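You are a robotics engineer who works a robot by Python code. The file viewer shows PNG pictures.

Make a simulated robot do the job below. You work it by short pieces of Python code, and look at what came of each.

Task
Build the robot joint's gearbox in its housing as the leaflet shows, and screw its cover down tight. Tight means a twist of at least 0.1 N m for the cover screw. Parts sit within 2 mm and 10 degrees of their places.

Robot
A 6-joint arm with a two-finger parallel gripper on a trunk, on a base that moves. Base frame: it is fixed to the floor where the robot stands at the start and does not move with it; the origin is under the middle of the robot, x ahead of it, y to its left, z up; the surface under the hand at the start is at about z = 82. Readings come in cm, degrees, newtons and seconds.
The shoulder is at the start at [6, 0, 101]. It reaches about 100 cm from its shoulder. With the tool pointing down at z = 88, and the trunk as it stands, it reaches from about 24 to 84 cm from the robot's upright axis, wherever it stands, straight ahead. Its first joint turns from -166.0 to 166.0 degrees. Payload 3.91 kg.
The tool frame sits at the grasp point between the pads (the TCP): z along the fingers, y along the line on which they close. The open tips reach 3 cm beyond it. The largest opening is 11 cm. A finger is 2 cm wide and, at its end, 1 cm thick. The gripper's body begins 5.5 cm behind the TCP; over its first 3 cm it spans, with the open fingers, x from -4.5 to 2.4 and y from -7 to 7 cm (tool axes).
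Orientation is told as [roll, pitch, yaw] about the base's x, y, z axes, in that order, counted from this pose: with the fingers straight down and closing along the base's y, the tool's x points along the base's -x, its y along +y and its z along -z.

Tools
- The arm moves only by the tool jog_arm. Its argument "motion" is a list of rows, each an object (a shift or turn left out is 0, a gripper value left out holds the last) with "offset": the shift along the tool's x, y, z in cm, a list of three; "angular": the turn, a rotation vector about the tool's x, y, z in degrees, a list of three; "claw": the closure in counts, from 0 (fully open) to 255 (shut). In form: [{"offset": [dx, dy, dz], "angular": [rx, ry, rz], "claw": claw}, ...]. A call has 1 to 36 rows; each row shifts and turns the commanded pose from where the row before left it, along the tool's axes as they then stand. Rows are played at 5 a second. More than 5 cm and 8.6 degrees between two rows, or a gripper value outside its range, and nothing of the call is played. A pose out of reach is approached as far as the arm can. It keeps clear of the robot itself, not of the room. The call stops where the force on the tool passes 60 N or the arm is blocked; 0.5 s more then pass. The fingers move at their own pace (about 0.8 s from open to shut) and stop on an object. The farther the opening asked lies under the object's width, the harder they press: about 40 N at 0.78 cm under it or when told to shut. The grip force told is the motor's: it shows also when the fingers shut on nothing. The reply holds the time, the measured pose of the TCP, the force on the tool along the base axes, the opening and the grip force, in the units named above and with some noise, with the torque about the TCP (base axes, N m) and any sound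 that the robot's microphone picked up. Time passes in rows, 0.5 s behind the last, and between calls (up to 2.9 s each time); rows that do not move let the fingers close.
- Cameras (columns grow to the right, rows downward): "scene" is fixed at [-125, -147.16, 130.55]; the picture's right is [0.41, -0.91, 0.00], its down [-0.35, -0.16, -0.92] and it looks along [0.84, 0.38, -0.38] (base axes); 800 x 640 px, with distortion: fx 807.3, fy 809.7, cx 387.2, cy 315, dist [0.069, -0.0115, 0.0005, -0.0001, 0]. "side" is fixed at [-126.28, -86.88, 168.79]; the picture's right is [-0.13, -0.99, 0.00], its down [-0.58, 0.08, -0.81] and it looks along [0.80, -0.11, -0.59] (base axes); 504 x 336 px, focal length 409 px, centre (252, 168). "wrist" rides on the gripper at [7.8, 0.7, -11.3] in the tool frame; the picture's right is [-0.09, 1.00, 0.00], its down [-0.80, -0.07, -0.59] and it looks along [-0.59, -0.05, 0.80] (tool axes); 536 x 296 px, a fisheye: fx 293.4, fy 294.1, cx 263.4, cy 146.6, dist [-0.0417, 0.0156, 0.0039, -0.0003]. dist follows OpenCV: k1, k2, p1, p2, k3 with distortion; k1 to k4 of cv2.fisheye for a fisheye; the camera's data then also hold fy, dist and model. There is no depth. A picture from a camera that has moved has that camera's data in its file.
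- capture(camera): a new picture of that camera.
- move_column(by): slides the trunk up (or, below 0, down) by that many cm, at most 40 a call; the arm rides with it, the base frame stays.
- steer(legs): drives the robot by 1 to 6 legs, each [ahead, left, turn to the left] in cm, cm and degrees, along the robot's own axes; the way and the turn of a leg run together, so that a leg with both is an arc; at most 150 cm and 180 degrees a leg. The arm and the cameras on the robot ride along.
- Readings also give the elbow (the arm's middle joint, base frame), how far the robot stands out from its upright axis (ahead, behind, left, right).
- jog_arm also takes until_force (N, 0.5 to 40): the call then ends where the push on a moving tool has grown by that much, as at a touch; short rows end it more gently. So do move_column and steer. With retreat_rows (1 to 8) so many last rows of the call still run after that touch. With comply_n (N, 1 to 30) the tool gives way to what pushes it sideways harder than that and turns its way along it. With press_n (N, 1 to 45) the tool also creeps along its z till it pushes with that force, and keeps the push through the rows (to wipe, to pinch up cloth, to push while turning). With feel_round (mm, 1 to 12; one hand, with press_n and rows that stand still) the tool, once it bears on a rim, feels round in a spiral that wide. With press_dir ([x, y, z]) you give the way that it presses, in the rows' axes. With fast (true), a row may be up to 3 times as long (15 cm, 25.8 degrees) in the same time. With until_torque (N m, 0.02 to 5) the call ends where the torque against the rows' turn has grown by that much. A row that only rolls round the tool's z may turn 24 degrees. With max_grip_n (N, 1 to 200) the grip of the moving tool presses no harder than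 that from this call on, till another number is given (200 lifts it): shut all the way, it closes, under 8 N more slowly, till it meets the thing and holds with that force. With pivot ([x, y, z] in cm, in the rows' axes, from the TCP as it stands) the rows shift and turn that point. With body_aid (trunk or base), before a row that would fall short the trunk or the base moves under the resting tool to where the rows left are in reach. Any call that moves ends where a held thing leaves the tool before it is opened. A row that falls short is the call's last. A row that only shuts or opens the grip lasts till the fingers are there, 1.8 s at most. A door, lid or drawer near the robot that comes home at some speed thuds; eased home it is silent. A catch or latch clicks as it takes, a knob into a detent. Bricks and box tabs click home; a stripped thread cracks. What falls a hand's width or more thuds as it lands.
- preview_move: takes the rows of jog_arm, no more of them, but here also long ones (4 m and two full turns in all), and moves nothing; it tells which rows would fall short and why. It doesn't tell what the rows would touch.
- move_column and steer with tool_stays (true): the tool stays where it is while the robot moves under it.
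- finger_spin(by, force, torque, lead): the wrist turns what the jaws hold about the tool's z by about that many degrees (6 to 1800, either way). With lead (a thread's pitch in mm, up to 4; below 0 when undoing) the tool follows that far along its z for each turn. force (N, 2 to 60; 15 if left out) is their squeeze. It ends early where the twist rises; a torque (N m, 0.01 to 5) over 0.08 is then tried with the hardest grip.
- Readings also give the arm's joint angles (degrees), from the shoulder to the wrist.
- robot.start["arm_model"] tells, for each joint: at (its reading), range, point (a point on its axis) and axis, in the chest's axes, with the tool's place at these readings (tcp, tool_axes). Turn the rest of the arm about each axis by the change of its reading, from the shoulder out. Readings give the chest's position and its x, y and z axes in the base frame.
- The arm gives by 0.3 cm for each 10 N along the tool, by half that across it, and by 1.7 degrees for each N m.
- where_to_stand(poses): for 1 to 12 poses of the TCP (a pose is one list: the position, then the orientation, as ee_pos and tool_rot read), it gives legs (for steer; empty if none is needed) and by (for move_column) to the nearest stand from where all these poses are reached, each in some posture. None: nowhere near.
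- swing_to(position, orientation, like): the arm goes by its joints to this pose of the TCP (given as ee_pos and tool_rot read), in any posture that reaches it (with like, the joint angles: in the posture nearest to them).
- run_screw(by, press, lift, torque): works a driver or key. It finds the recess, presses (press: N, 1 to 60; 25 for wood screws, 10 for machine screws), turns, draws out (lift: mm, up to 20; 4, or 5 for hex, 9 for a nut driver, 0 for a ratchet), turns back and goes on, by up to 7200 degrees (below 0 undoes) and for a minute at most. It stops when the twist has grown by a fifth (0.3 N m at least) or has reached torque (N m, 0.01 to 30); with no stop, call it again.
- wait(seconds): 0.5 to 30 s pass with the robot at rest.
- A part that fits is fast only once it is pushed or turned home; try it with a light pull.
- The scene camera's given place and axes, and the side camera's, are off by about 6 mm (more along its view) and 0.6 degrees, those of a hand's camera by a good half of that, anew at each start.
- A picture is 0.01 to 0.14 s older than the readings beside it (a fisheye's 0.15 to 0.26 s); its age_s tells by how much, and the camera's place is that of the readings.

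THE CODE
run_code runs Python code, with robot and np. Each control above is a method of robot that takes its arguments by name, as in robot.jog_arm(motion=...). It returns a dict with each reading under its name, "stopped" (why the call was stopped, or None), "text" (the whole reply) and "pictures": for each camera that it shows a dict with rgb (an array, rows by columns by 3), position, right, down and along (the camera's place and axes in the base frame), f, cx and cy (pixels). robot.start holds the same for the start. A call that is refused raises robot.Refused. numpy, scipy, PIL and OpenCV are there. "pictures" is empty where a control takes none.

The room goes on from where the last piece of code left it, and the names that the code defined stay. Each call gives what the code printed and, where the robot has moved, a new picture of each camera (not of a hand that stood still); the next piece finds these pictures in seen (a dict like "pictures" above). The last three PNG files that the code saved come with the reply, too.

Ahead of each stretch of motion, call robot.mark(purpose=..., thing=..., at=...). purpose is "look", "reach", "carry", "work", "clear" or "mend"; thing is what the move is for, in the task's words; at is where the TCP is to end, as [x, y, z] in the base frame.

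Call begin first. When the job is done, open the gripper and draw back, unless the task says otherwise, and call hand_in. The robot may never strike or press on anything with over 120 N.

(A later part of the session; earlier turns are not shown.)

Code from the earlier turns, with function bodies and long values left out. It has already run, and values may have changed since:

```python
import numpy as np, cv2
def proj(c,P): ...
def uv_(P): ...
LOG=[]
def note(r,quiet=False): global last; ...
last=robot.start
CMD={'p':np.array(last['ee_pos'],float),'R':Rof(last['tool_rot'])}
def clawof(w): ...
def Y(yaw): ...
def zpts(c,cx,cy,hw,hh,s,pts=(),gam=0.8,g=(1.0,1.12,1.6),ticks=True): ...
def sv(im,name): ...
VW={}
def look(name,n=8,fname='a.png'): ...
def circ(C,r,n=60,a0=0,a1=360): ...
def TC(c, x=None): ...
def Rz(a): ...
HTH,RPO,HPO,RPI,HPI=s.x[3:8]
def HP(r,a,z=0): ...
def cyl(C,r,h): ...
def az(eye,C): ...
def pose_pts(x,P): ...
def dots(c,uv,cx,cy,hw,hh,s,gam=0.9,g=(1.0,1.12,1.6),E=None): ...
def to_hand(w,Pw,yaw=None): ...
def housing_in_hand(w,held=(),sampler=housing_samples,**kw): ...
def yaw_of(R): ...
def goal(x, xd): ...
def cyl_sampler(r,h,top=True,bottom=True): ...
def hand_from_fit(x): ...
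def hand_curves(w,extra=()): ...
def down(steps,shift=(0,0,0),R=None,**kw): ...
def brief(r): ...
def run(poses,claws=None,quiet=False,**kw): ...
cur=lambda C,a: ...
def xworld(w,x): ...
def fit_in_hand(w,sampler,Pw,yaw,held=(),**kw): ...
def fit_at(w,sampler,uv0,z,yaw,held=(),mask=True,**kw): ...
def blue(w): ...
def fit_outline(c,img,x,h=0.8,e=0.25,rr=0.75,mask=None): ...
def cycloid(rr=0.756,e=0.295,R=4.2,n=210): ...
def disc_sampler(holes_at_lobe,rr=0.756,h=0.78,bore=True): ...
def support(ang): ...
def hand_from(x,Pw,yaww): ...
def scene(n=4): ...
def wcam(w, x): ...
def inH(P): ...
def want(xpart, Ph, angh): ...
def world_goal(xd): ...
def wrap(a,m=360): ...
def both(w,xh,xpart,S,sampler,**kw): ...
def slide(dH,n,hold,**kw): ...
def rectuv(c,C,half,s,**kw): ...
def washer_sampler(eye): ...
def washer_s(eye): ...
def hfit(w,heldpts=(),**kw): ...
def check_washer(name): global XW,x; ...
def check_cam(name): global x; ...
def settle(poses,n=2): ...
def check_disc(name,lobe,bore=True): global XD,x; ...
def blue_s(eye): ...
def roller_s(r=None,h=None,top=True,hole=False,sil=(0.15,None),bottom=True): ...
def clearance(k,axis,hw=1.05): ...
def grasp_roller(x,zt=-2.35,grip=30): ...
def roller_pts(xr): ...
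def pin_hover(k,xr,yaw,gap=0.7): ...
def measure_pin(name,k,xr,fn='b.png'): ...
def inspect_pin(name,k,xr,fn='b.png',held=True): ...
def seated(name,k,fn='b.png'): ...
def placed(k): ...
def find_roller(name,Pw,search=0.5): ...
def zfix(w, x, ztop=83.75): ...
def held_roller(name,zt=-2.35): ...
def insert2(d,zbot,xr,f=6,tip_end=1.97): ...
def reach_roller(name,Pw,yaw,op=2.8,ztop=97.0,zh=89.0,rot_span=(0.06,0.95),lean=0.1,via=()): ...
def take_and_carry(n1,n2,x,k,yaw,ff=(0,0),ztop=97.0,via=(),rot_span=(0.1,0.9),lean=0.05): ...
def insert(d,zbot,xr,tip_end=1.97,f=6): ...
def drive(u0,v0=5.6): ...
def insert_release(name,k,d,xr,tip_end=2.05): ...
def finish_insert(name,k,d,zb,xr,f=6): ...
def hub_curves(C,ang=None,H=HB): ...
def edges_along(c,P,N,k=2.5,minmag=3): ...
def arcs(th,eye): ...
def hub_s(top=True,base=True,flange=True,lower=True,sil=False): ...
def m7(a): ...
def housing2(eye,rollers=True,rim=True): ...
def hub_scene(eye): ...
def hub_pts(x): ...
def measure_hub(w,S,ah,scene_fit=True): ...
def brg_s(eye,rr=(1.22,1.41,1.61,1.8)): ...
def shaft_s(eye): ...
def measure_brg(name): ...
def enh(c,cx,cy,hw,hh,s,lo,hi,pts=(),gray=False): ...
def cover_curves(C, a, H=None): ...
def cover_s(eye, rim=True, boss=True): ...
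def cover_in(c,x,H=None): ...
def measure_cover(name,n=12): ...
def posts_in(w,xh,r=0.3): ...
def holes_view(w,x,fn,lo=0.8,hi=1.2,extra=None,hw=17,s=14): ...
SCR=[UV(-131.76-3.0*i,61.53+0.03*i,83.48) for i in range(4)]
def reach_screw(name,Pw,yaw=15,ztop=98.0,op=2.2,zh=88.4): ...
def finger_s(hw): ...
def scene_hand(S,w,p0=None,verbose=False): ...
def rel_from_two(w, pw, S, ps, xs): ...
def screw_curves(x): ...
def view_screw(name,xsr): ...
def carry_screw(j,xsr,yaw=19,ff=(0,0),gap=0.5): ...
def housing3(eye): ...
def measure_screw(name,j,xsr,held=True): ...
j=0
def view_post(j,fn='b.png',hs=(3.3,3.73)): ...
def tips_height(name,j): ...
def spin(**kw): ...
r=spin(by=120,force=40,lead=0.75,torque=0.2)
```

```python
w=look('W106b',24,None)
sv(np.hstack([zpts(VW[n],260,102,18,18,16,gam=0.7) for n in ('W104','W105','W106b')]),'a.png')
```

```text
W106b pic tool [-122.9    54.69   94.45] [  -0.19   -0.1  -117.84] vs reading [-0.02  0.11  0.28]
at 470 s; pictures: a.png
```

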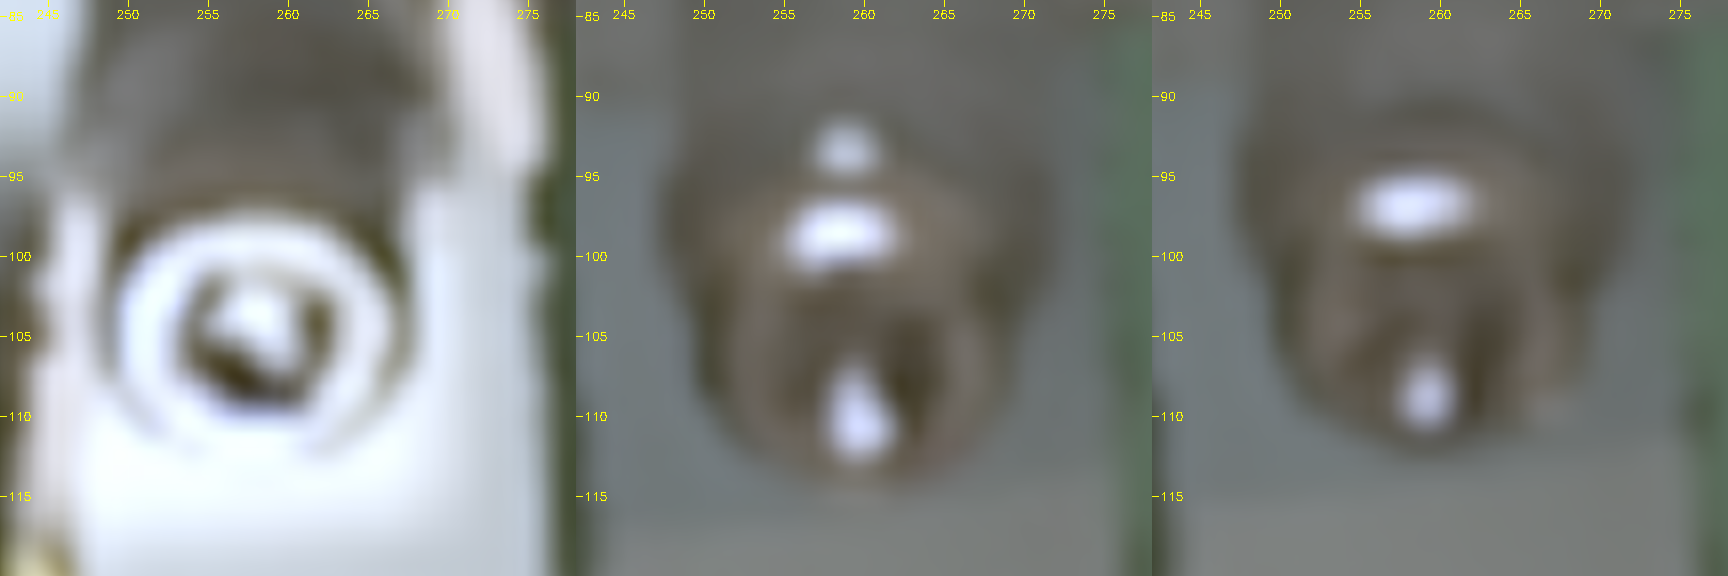

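```python
def roll_rows(n,step): return [{'angular':[0,0,step]} for i in range(n)]
r=note(robot.jog_arm(motion=[{'offset':[0,0,0.05]},{'claw':255},{}]))
T0=np.array(r['torque'])
r=note(robot.jog_arm(motion=roll_rows(12,3.0),until_torque=0.2)); print(r['text'])
CMD['p']=np.array(r['ee_pos']); CMD['R']=Y(r['tool_rot'][2])
w=look('W107',16,None)
sv(np.hstack([zpts(VW[n],260,102,18,18,16,gam=0.7) for n in ('W105','W106b','W107')]),'a.png')
```

```text
stop: None | t 470.7 pos [-48.12, -125.6, 94.14] uv [-122.84   54.79   94.14] rot [-0.1, -0.1, -117.8] F [-0.2, -0.8, 0.9] T [-0.02, -0.02, -0.03] w 0.89 g 40.1
stop: None | t 474.7 pos [-48.16, -125.65, 94.17] uv [-122.9    54.79   94.17] rot [0.2, 0.1, -153.4] F [0.1, -1.6, 1.9] T [-0.08, -0.03, 0.14] w 0.89 g 40.0
time_s: 474.7
ee_pos: [-48.16, -125.65, 94.17]
tool_rot: [0.2, 0.1, -153.4]
ft_force: [0.1, -1.6, 1.9]
torque: [-0.08, -0.03, 0.14]
width: 0.89
gripper_force: 40.0
joint angles: [72.5, 41.9, 0.0, 76.5, 0.1, 61.4, 80.7]
elbow: [-50.78, -95.7, 136.26]
joints allow a turn about the tool's z of: [90.0, -250.0]
trunk travel left (down, up): [-42.5, 11.5]
robot x, y, heading: [-64.64, -71.67, -0.2]
stands out: [28.0, 28.0, 28.0, 60.0]
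chest position: [-64.2, -71.88, 101.01]
chest axes: [[1.0, -0.0024, 0.0001], [0.0024, 1.0, 0.002], [-0.0001, -0.002, 1.0]]
W107 pic tool [-122.85   54.87   94.28] [   0.04    0.1  -153.48] vs reading [ 0.09 -0.01  0.11]
at 475 s; pictures: scene, wrist, side, a.png
```

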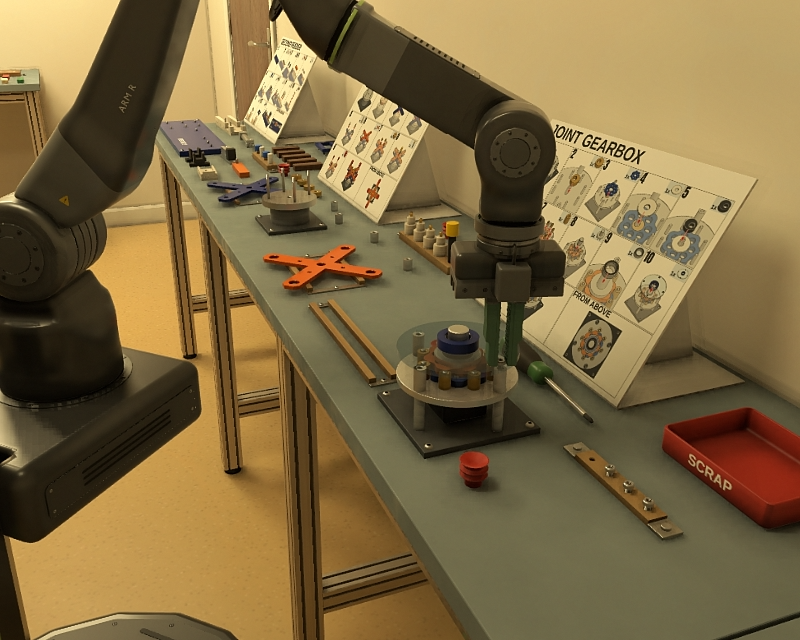

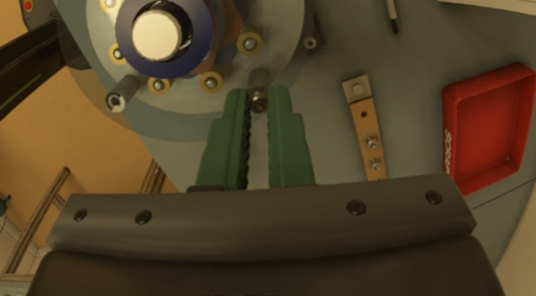

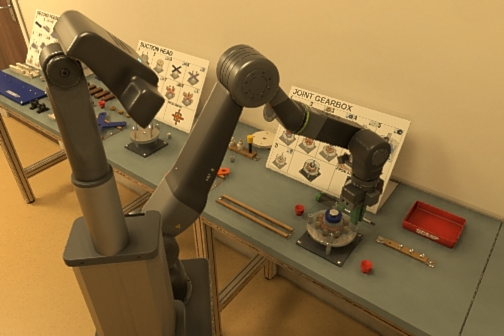

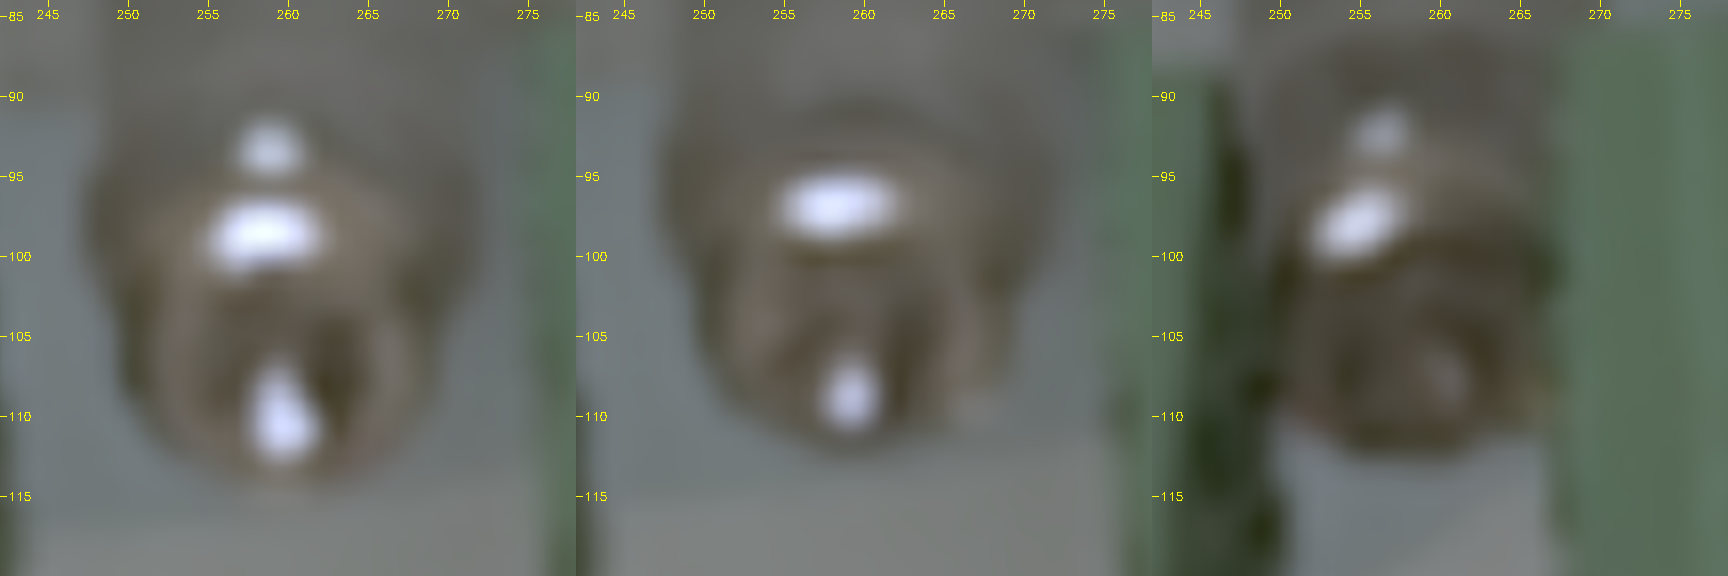

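```python
c=robot.capture(camera='side'); print([k for k in c.keys()]); print(c['text'][:400])
T=[]
for i in range(6):
    r=note(robot.wait(seconds=0.5),True); T.append(r['torque']+r['ft_force'])
print(np.array(T)); print(np.mean(T,0))
print('free-air z torque mean/sd',np.mean([l['torque'][2] for l in LOG[-80:-12] if 'torque' in l]),np.std([l['torque'][2] for l in LOG[-80:-12] if 'torque' in l]))
```

```text
['stopped', 'text', 'taken', 'pictures']
taken
[[-0.07  0.07  0.01 -0.7  -2.2  -0.5 ]
 [-0.14  0.02  0.01 -1.5  -0.1   0.2 ]
 [-0.04  0.08  0.05 -2.2  -2.8  -0.3 ]
 [-0.05  0.1   0.01 -1.5  -1.9   0.  ]
 [-0.07  0.08  0.04 -2.7  -2.3  -1.4 ]
 [-0.04  0.13  0.07 -1.6  -4.1   0.2 ]]
[-0.068  0.08   0.032 -1.7   -2.233 -0.3  ]
free-air z torque mean/sd -0.0027941176470588232 0.01780991034717453
at 478 s; pictures: scene, wrist, side
```

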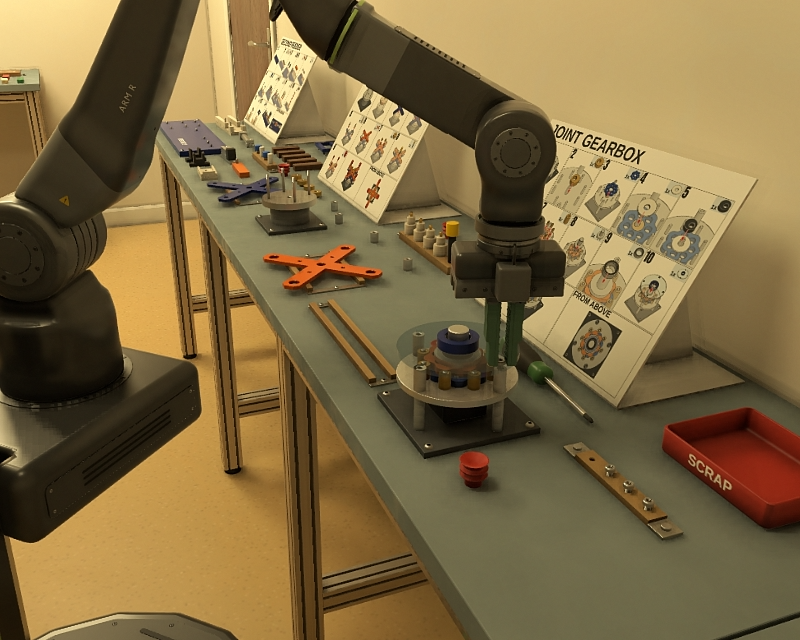

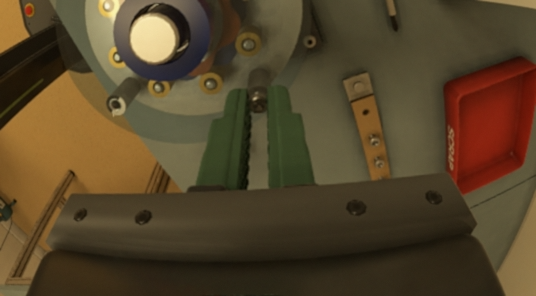

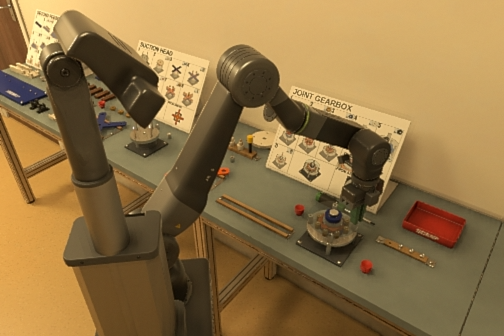

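```python
r=note(robot.jog_arm(motion=roll_rows(6,3.0),until_torque=0.14)); print(r['text'])
CMD['p']=np.array(r['ee_pos']); CMD['R']=Y(r['tool_rot'][2])
```

```text
stop: None | t 479.6 pos [-48.15, -125.59, 94.08] uv [-122.85   54.76   94.08] rot [-0.1, 0.2, -171.3] F [-0.3, -1.2, 4.0] T [-0.01, 0.02, 0.0] w 0.9 g 40.0
time_s: 479.6
ee_pos: [-48.15, -125.59, 94.08]
tool_rot: [-0.1, 0.2, -171.3]
ft_force: [-0.3, -1.2, 4.0]
torque: [-0.01, 0.02, 0.0]
width: 0.9
gripper_force: 40.0
joint angles: [72.5, 42.0, 0.0, 76.4, 0.2, 61.6, 98.7]
elbow: [-50.72, -95.5, 136.52]
joints allow a turn about the tool's z of: [70.0, -270.0]
trunk travel left (down, up): [-42.5, 11.5]
robot x, y, heading: [-64.64, -71.67, -0.2]
stands out: [28.0, 28.0, 28.0, 59.9]
chest position: [-64.2, -71.86, 101.01]
chest axes: [[1.0, -0.0023, 0.0001], [0.0023, 1.0, 0.0019], [-0.0001, -0.0019, 1.0]]
at 480 s; pictures: scene, wrist, side
```

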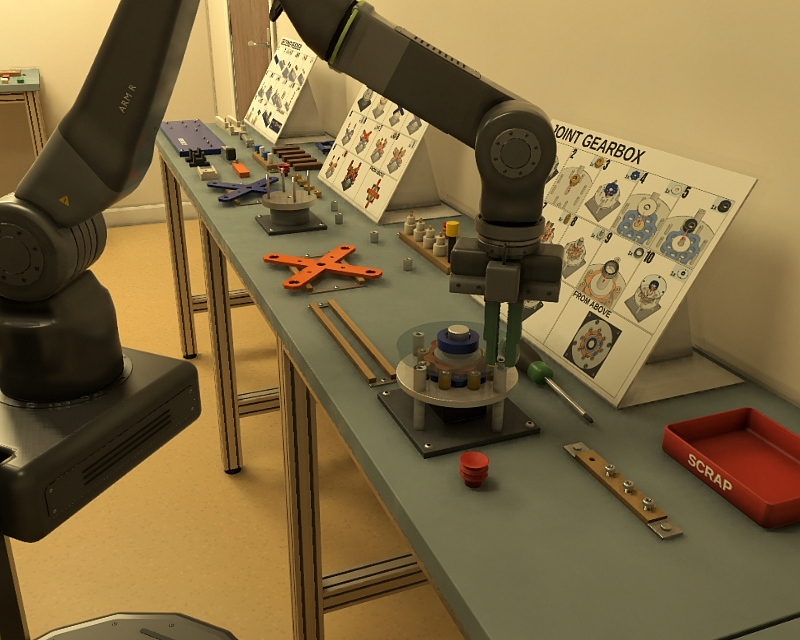

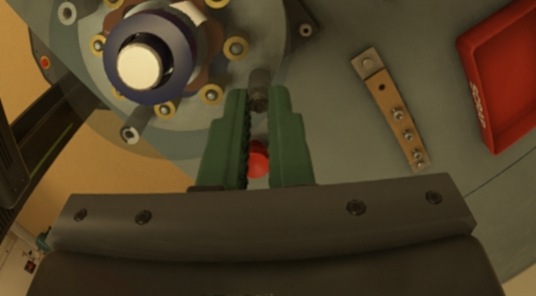

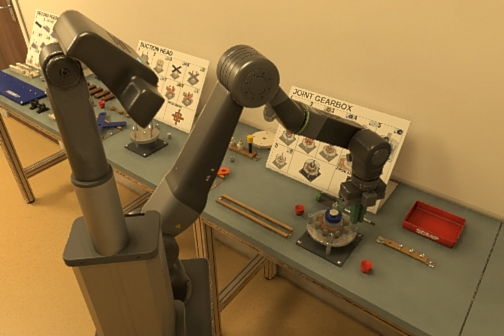

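```python
SA=scene(32); w=look('W108',24,None)
C_=lambda z:HP(6.2,22.5,z); c=proj(SA,C_(3.6))
sv(np.hstack([zpts(SA,c[0],c[1],16,14,26,[proj(SA,circ(C_(z),0.525)) for z in (3.3,3.63)],g=(1,1,1),gam=0.7),zpts(SA,c[0],c[1],16,14,26,[],g=(1,1,1),gam=0.7)]),'c.png')
sv(np.hstack([enh(VW[n],259,104,13,13,22,0.5,1.5) for n in ('W106b','W107','W108')]),'a.png')
w,S=tips_height('W108',0)
```

```text
W108 pic tool [-122.79   54.87   94.29] [  -0.2     0.17 -171.51] vs reading [ 0.13 -0.03  0.21]
W108 pic tool [-122.79   54.87   94.29] [  -0.2     0.17 -171.51] vs reading [ 0.13 -0.03  0.21]
   housing in hand [-3.292 -5.172 -6.6   36.455  0.105  0.437] n 93 / 158 vs reading [-0.4   0.02  0.02 -0.5 ]
   tips: wrist [-0.025 -0.147  3.576] both [ 0.037 -0.126  3.496] [array([ 1.1, -0.2]), array([-0.5, -0.1])] scene on axis 3.44 side px -0.29 reading 3.35
at 480 s; pictures: c.png, a.png, b.png
```

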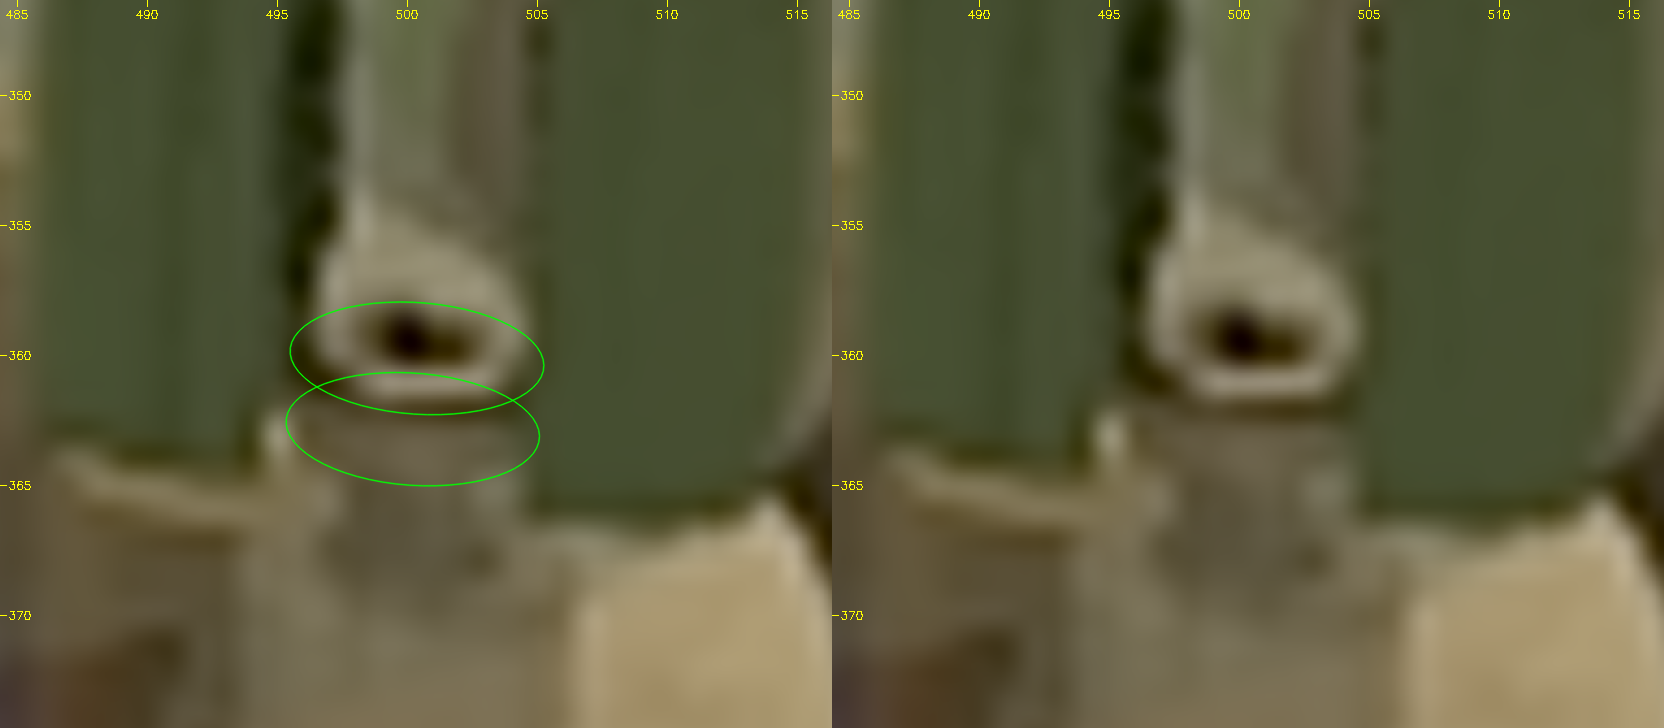

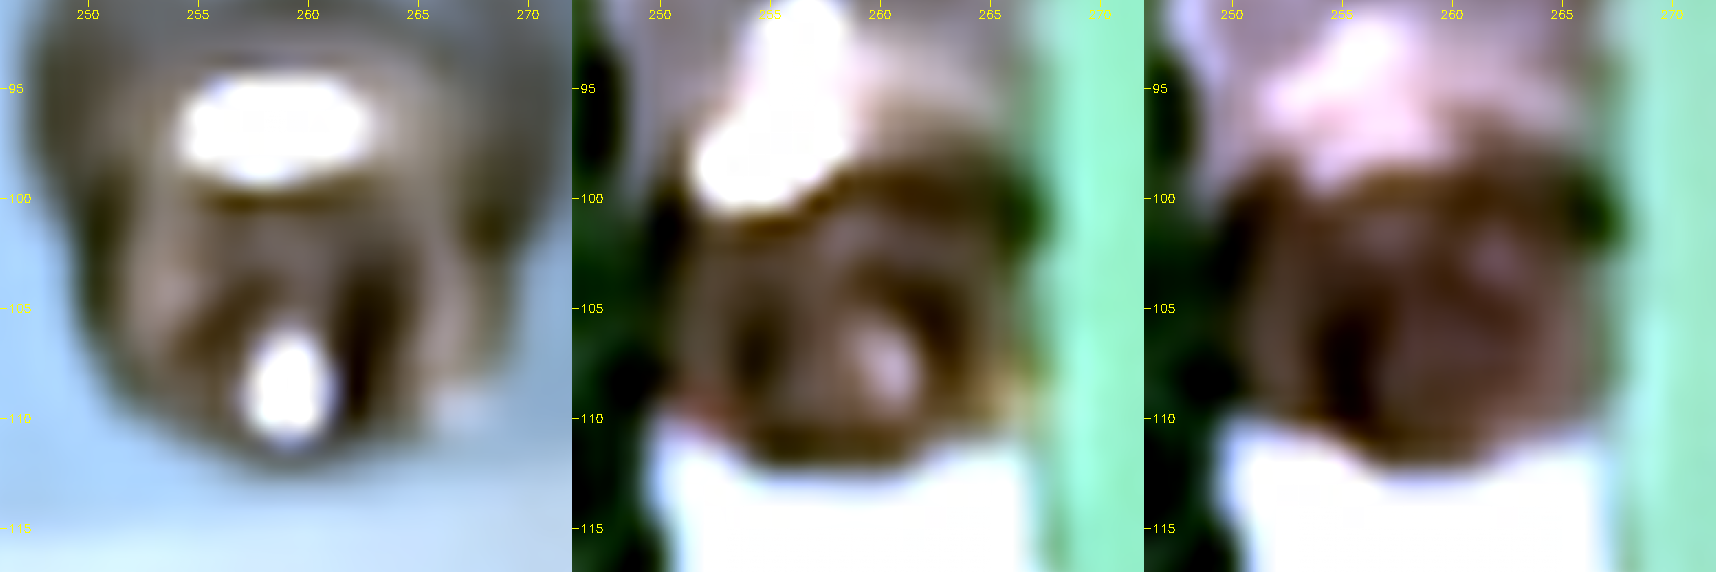

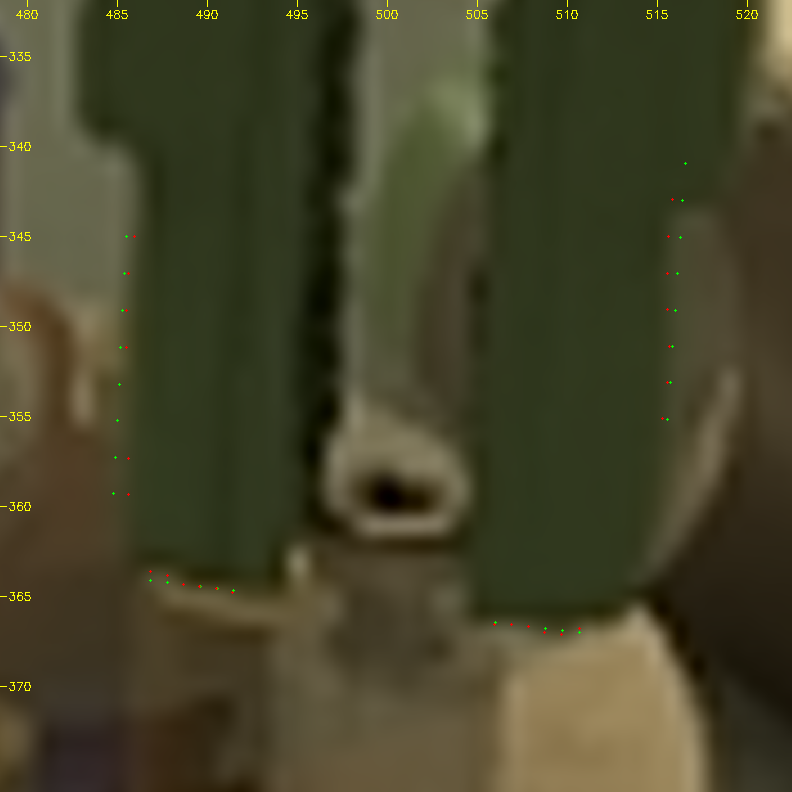

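```python
r=note(robot.jog_arm(motion=[{'claw':clawof(1.7)},{'angular':[0,0,-20]},{'angular':[0,0,-20]}]))
r=note(robot.jog_arm(motion=[{'offset':[0,0,0.06]}]*5,until_force=2.0))
CMD['p']=np.array(r['ee_pos']); CMD['R']=Y(r['tool_rot'][2])
w,S=tips_height('W109',0)
```

```text
stop: None | t 481.1 pos [-48.05, -125.68, 94.15] uv [-122.85   54.89   94.15] rot [0.1, -0.1, -131.5] F [1.2, -0.3, -0.4] T [-0.02, 0.01, 0.0] w 1.7 g 0.0
stop: stopped in row 4: the force on the tool changed by as much as was asked; the commanded pose now lies on the row's line, as far along as the tool got | t 482.3 pos [-48.06, -125.68, 94.12] uv [-122.85   54.89   94.12] rot [0.1, 0.0, -131.9] F [0.5, 0.3, 1.1] T [0.0, -0.03, -0.01] w 1.68 g 0.1
W109 pic tool [-122.97   54.91   94.24] [   0.11   -0.05 -131.74] vs reading [-0.07 -0.1   0.12]
   housing in hand [-5.779 -2.095 -6.346 -2.721  0.03   0.058] n 122 / 130 vs reading [-0.02  0.09  0.19  0.09]
   tips: wrist [-0.058 -0.004  3.311] both [-0.049  0.016  3.316] [array([0.4, 0.2]), array([-0.2, -0. ])] scene on axis 3.34 side px 0.11 reading 3.39
at 482 s; pictures: scene, wrist, side, b.png
```

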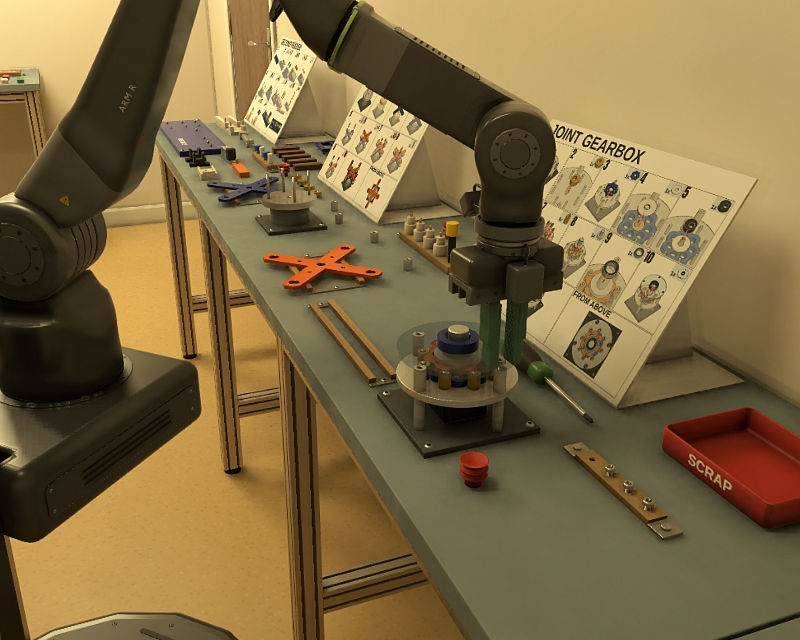

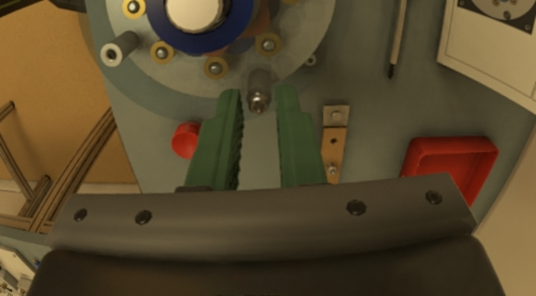

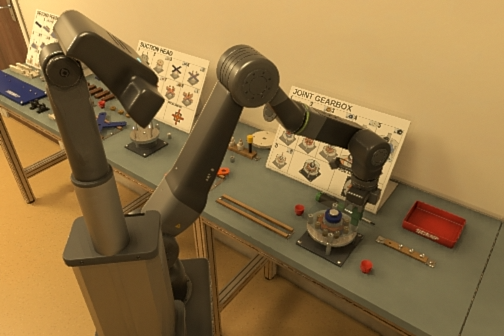

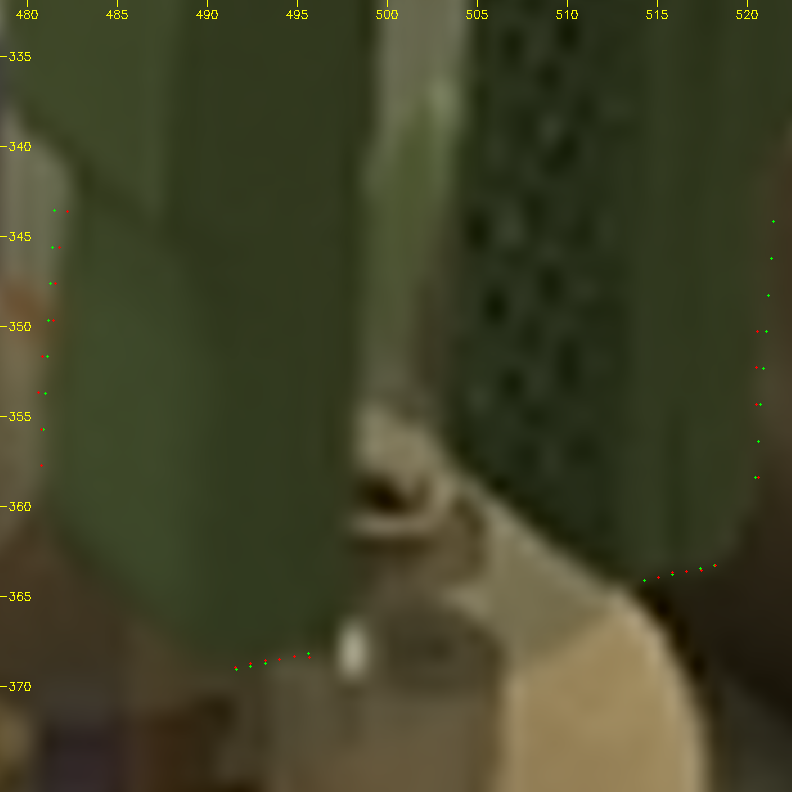

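```python
r=note(robot.jog_arm(motion=[{'claw':255},{}]))
r=note(robot.jog_arm(motion=roll_rows(13,3.0),until_torque=0.15))
CMD['p']=np.array(r['ee_pos']); CMD['R']=Y(r['tool_rot'][2])
SB=scene(32); w=look('W110',24,None)
sv(np.hstack([zpts(s_,c[0],c[1],12,12,30,[],g=(1,1,1),gam=0.7) for s_ in (SA,SB)]),'c.png')
sv(np.hstack([enh(VW[n],259,104,13,13,22,0.5,1.5) for n in ('W108','W109','W110')]),'a.png')
```

```text
stop: None | t 483.1 pos [-48.09, -125.7, 94.14] uv [-122.89   54.88   94.14] rot [0.0, 0.1, -131.9] F [1.0, -1.3, 0.2] T [-0.01, 0.02, 0.0] w 0.95 g 39.4
stop: stopped in row 5: the torque grew by the amount asked; the commanded pose is now the measured one | t 485.0 pos [-48.08, -125.69, 94.2] uv [-122.87   54.88   94.2 ] rot [-0.1, 0.2, -142.6] F [0.7, -0.8, 0.1] T [0.03, -0.02, -0.01] w 0.89 g 40.3
W110 pic tool [-122.89   54.89   94.14] [  -0.02    0.32 -142.75] vs reading [-0.   -0.01 -0.06]
at 485 s; pictures: scene, wrist, side, c.png, a.png
```

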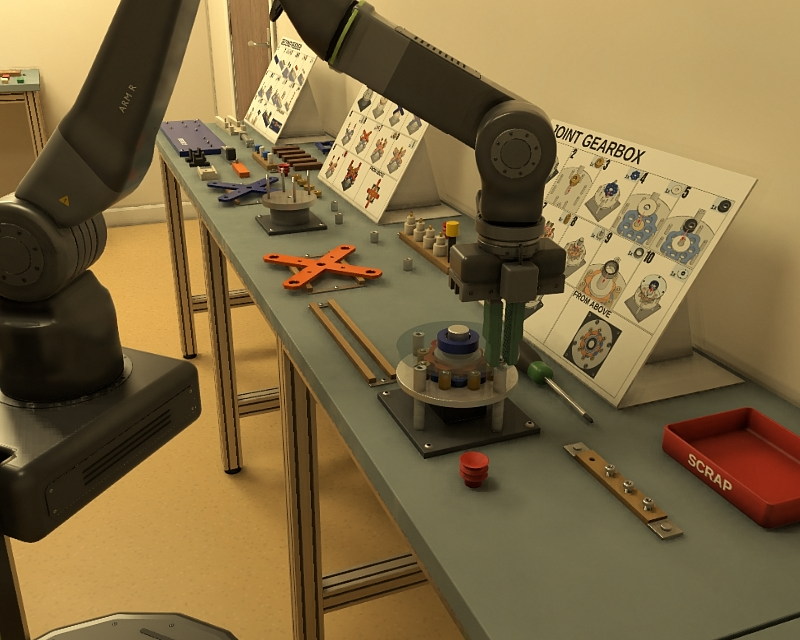

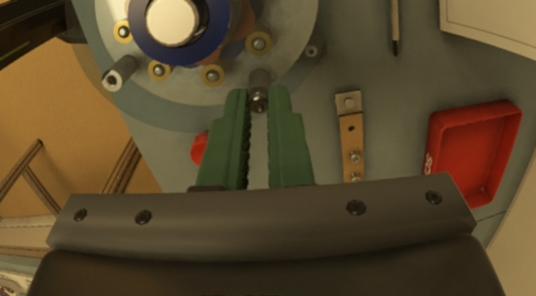

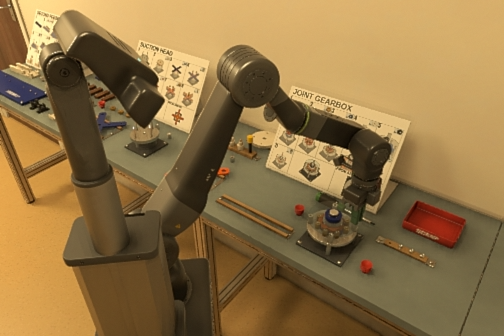

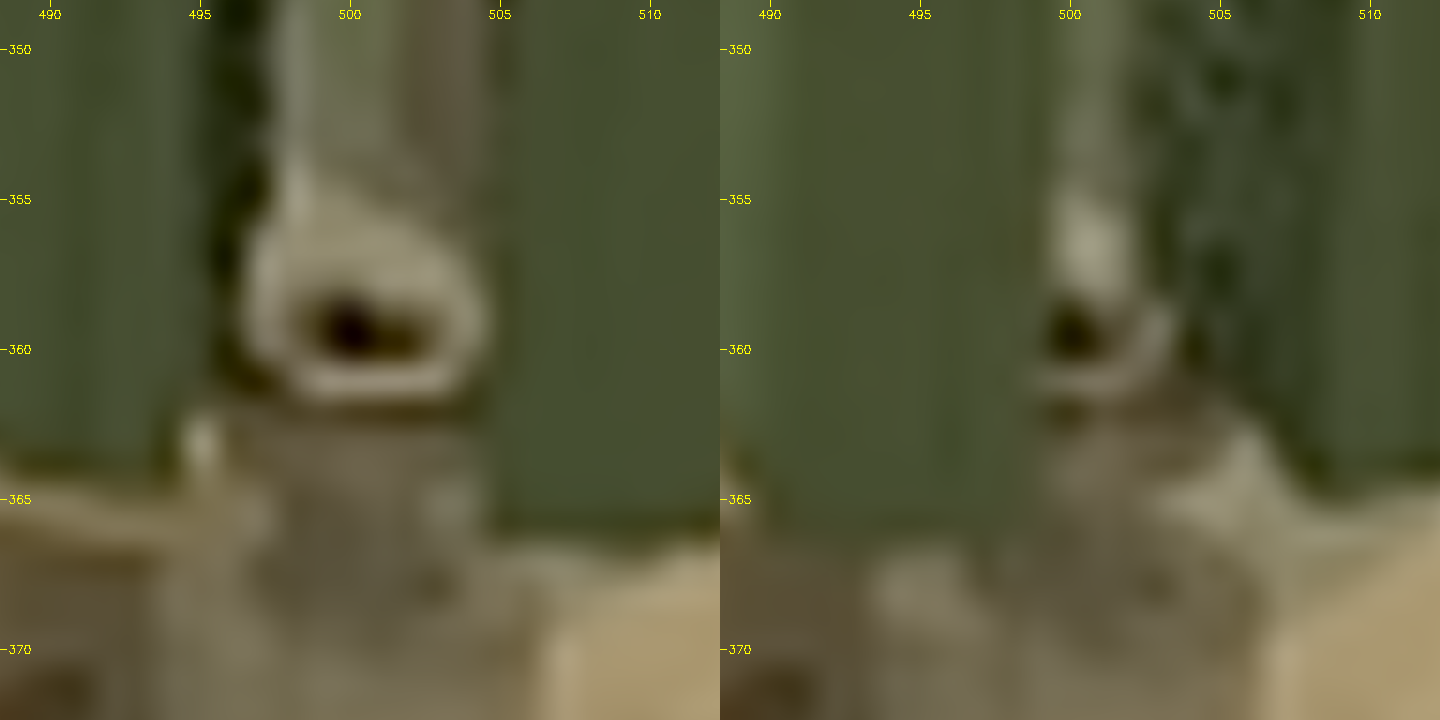

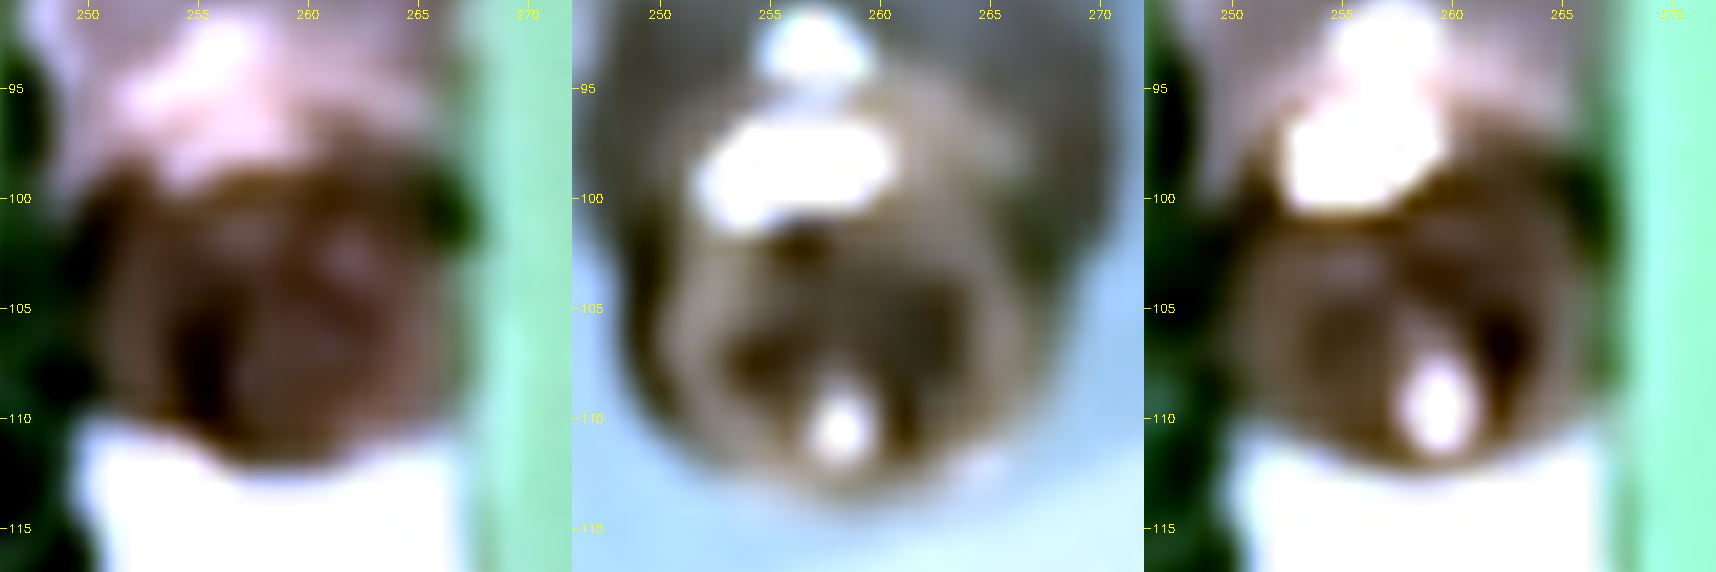

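```python
print(last['joint angles'], last['tool_rot'], last['width'], last['gripper_force'])
print([uv_(s) for s in SCR])
print(robot.start['arm_model'])
```

```text
[72.6, 42.0, 0.0, 76.3, 0.3, 61.7, 69.7] [-0.1, 0.2, -142.6] 0.89 40.3
[array([-131.76,   61.53,   83.48]), array([-134.76,   61.56,   83.48]), array([-137.76,   61.59,   83.48]), array([-140.76,   61.62,   83.48])]
{'at': [60.56, 15.37, 0.0, 86.32, 0.0, 78.31, -60.56], 'range': [[-164.0, 164.0], [-84.0, 118.0], [0.0, 0.0], [2.0, 152.0], [-164.0, 164.0], [-115.0, 115.0], [-172.0, 172.0]], 'point': [[6.0, 0.09, -17.99], [6.01, 0.11, 0.01], [7.69, -2.86, 12.45], [9.24, -5.58, 42.8], [14.29, -14.53, 35.58], [20.4, -38.61, 30.65], [20.4, -38.62, 23.65]], 'axis': [[-0.0001, -0.001, -1.0], [0.8709, 0.4914, -0.0006], [0.0, 0.0, 0.0], [0.8709, 0.4914, -0.0006], [0.4812, -0.8531, -0.2017], [0.8709, 0.4915, -0.0006], [-0.0001, -0.0011, -1.0]], 'slides': [False, False, False, False, False, False, False], 'tcp': [20.39, -38.63, 10.15], 'tool_axes': [[-1.0, 0.0, 0.0001], [0.0, 1.0, -0.0011], [-0.0001, -0.0011, -1.0]]}
at 485 s; pictures: none, as the robot has not moved
```

```python
robot.mark(purpose='clear',thing='cover screw',at=[float(CMD['p'][0]),float(CMD['p'][1]),96.8])
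run([(CMD['p'].copy(),CMD['R'])],[clawof(1.85)])
w=reach_screw('W111',SCR[1],yaw=15)
S=scene(12)
xs,uv,E=scene_hand(S,w)
ps0=proj(S,SCR[1]); print(ps0, xs)
a=zpts(w,260.8,86.9,24,24,15,[np.array([[260.8,86.9]])],gam=0.65)
b=zpts(S,ps0[0],ps0[1],18,18,20,[proj(S,circ(SCR[1],0.525))],g=(1,1,1),gam=0.65)
sv(np.hstack([a,b]),'a.png')
```

```text
stop: None | t 485.7 pos [-48.23, -125.75, 94.24] uv [-123.02   54.81   94.24] rot [-0.1, 0.4, -142.7] F [0.7, 0.6, -0.3] T [-0.01, 0.01, -0.01] w 1.86 g 0.1
    {'mean force': [0.67, -0.11, -0.27], "joints allow a turn about the tool's z of": [100.0, -240.0]}
   err vs cmd [-0.15 -0.06  0.04] rot [-0.1  0.4 -0.1]
stop: None | t 491.2 pos [-51.85, -138.89, 88.35] uv [-134.87   61.55   88.35] rot [-0.1, 0.0, 15.1] F [-0.3, 0.2, -0.2] T [0.02, -0.06, 0.01] w 2.18 g 0.0
    {'mean force': [0.23, 0.21, -0.35], "joints allow a turn about the tool's z of": [260.0, -70.0]}
   err vs cmd [-0.09 -0.07 -0.05] rot [-0.1  0.   0.1]
W111 pic tool [-134.86   61.59   88.33] [-0.01 -0.14 15.06] vs reading [ 0.04 -0.02 -0.02]
[609.878 466.596] [ -51.913 -138.924   88.339   15.062    0.003    0.001]
at 491 s; pictures: scene, wrist, side, a.png
```

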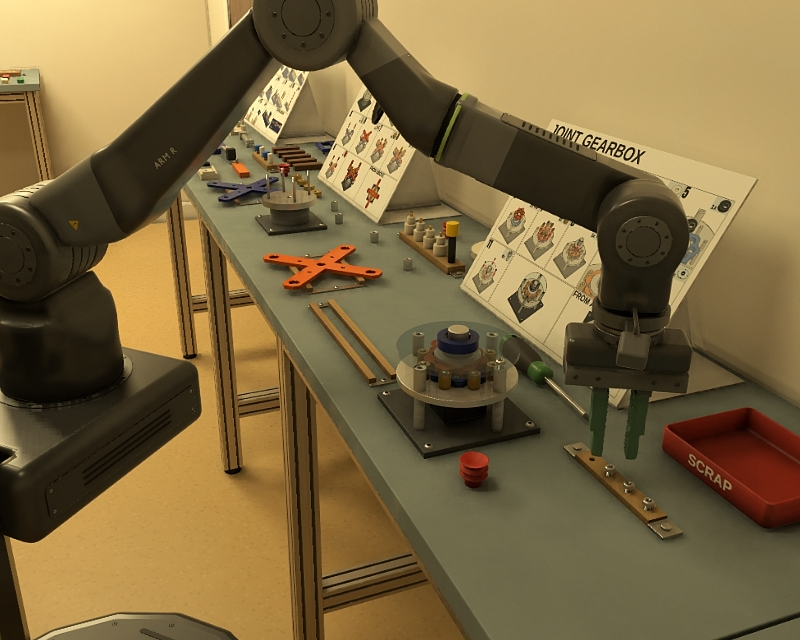

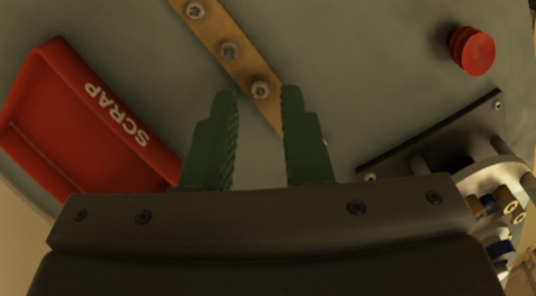

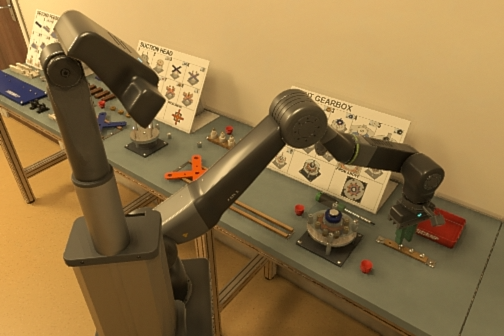

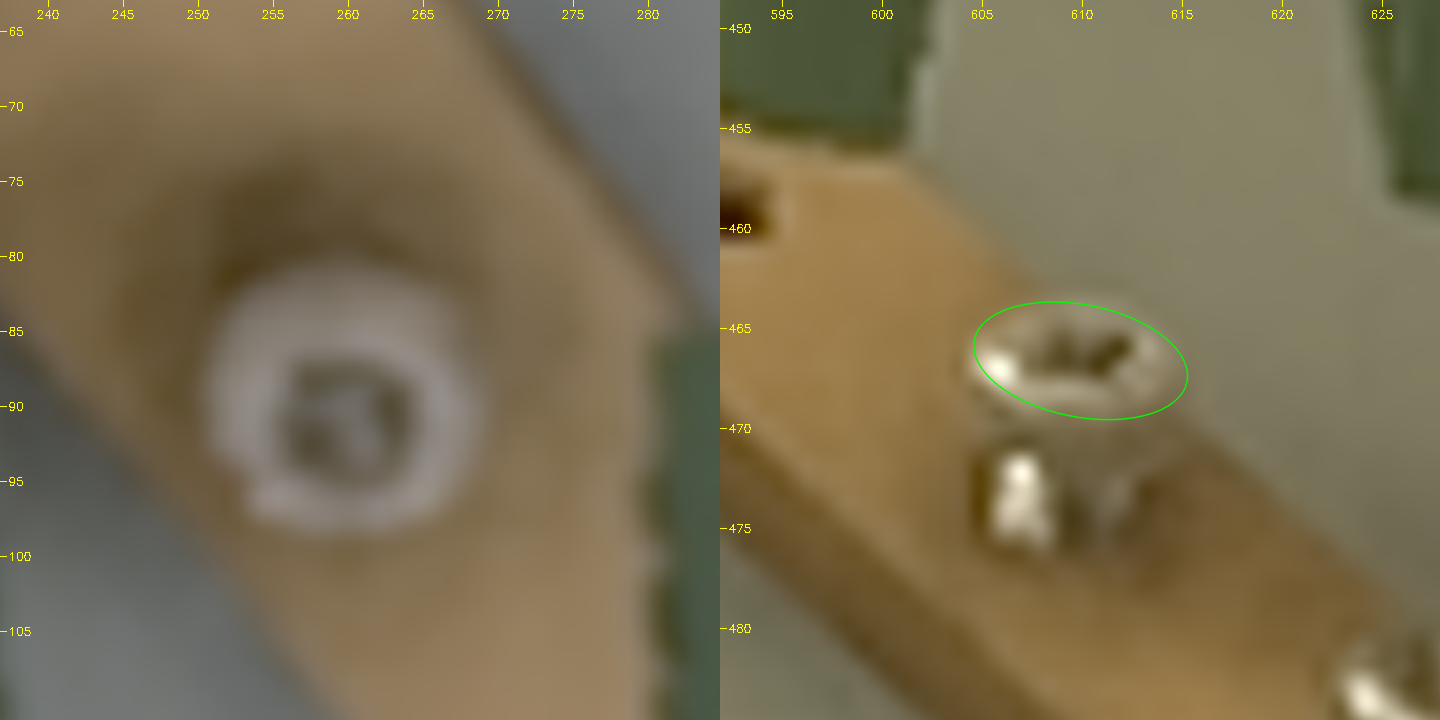

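```python
(xsr,e),Hs=rel_from_two(w,(259.8,90.3),S,(609.6,466.7),xs); print(xsr,e, 83.47-last['ee_pos'][2])
a=zpts(w,260,90,24,24,15,[proj(TC(w),q) for q in screw_curves(xsr)],gam=0.65)
b=zpts(S,ps0[0],ps0[1],18,18,20,[proj(Hs,q) for q in screw_curves(xsr)],g=(1,1,1),gam=0.65)
sv(np.hstack([a,b]),'a.png')
```

```text
[ 0.208  0.059 -4.895] [array([0.4, 0. ]), array([0.2, 0. ])] -4.8799999999999955
at 491 s; pictures: a.png
```

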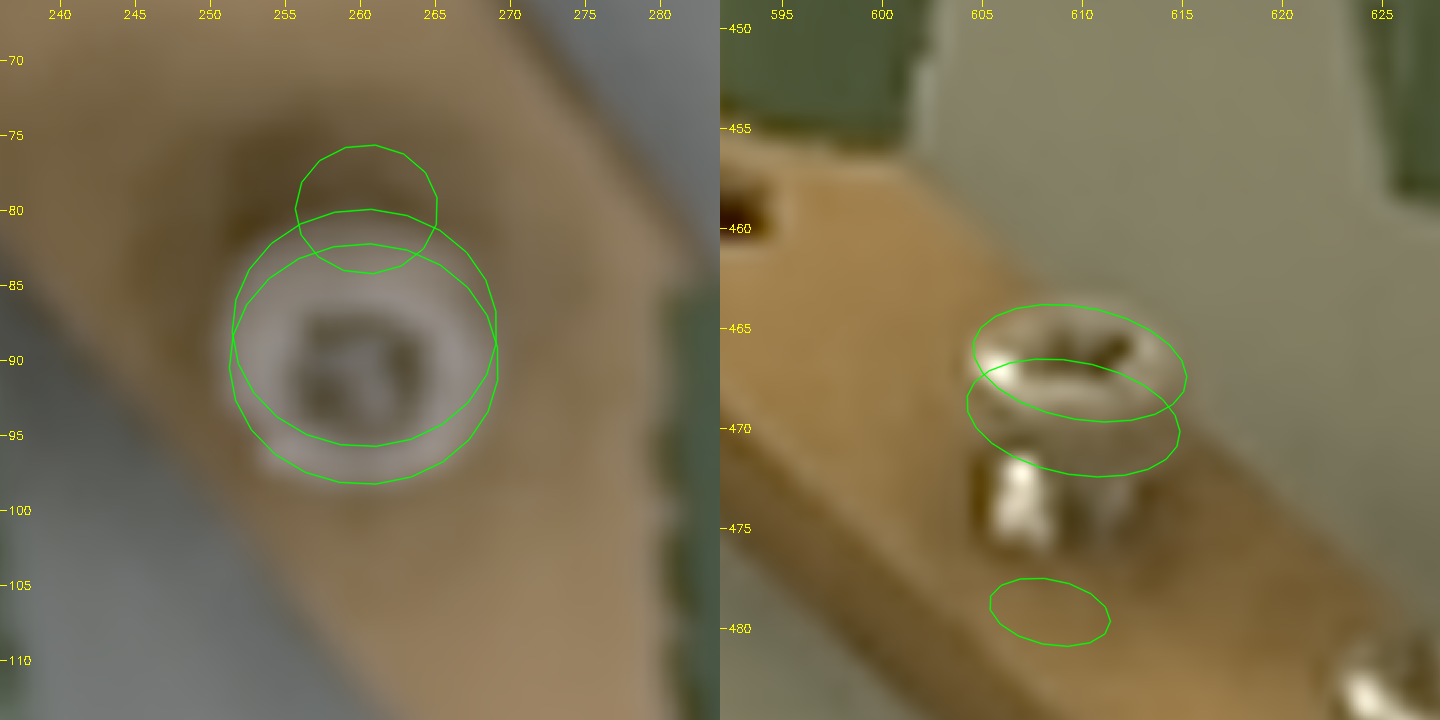

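```python
xsr=np.array([0.2,0.05,-4.89])
grasp_roller(xsr,zt=-2.73,grip=20)
w,S,Hs=view_screw('W112',[0,0,-2.73])
```

```text
stop: None | t 493.3 pos [-51.51, -138.71, 86.22] uv [-134.51   61.66   86.22] rot [0.1, -0.2, 15.1] F [0.6, -0.2, -0.2] T [-0.01, -0.01, 0.01] w 0.97 g 21.7
    {'mean force': [-0.08, -0.06, 0.02], "joints allow a turn about the tool's z of": [260.0, -70.0]}
   err vs cmd [ 0.07  0.01 -0.02] rot [ 0.1 -0.2  0.1]
W112 pic tool [-134.49   61.68   86.26] [ 0.27 -0.25 15.09] vs reading [ 0.03 -0.    0.04]
at 493 s; pictures: scene, wrist, side, a.png
```

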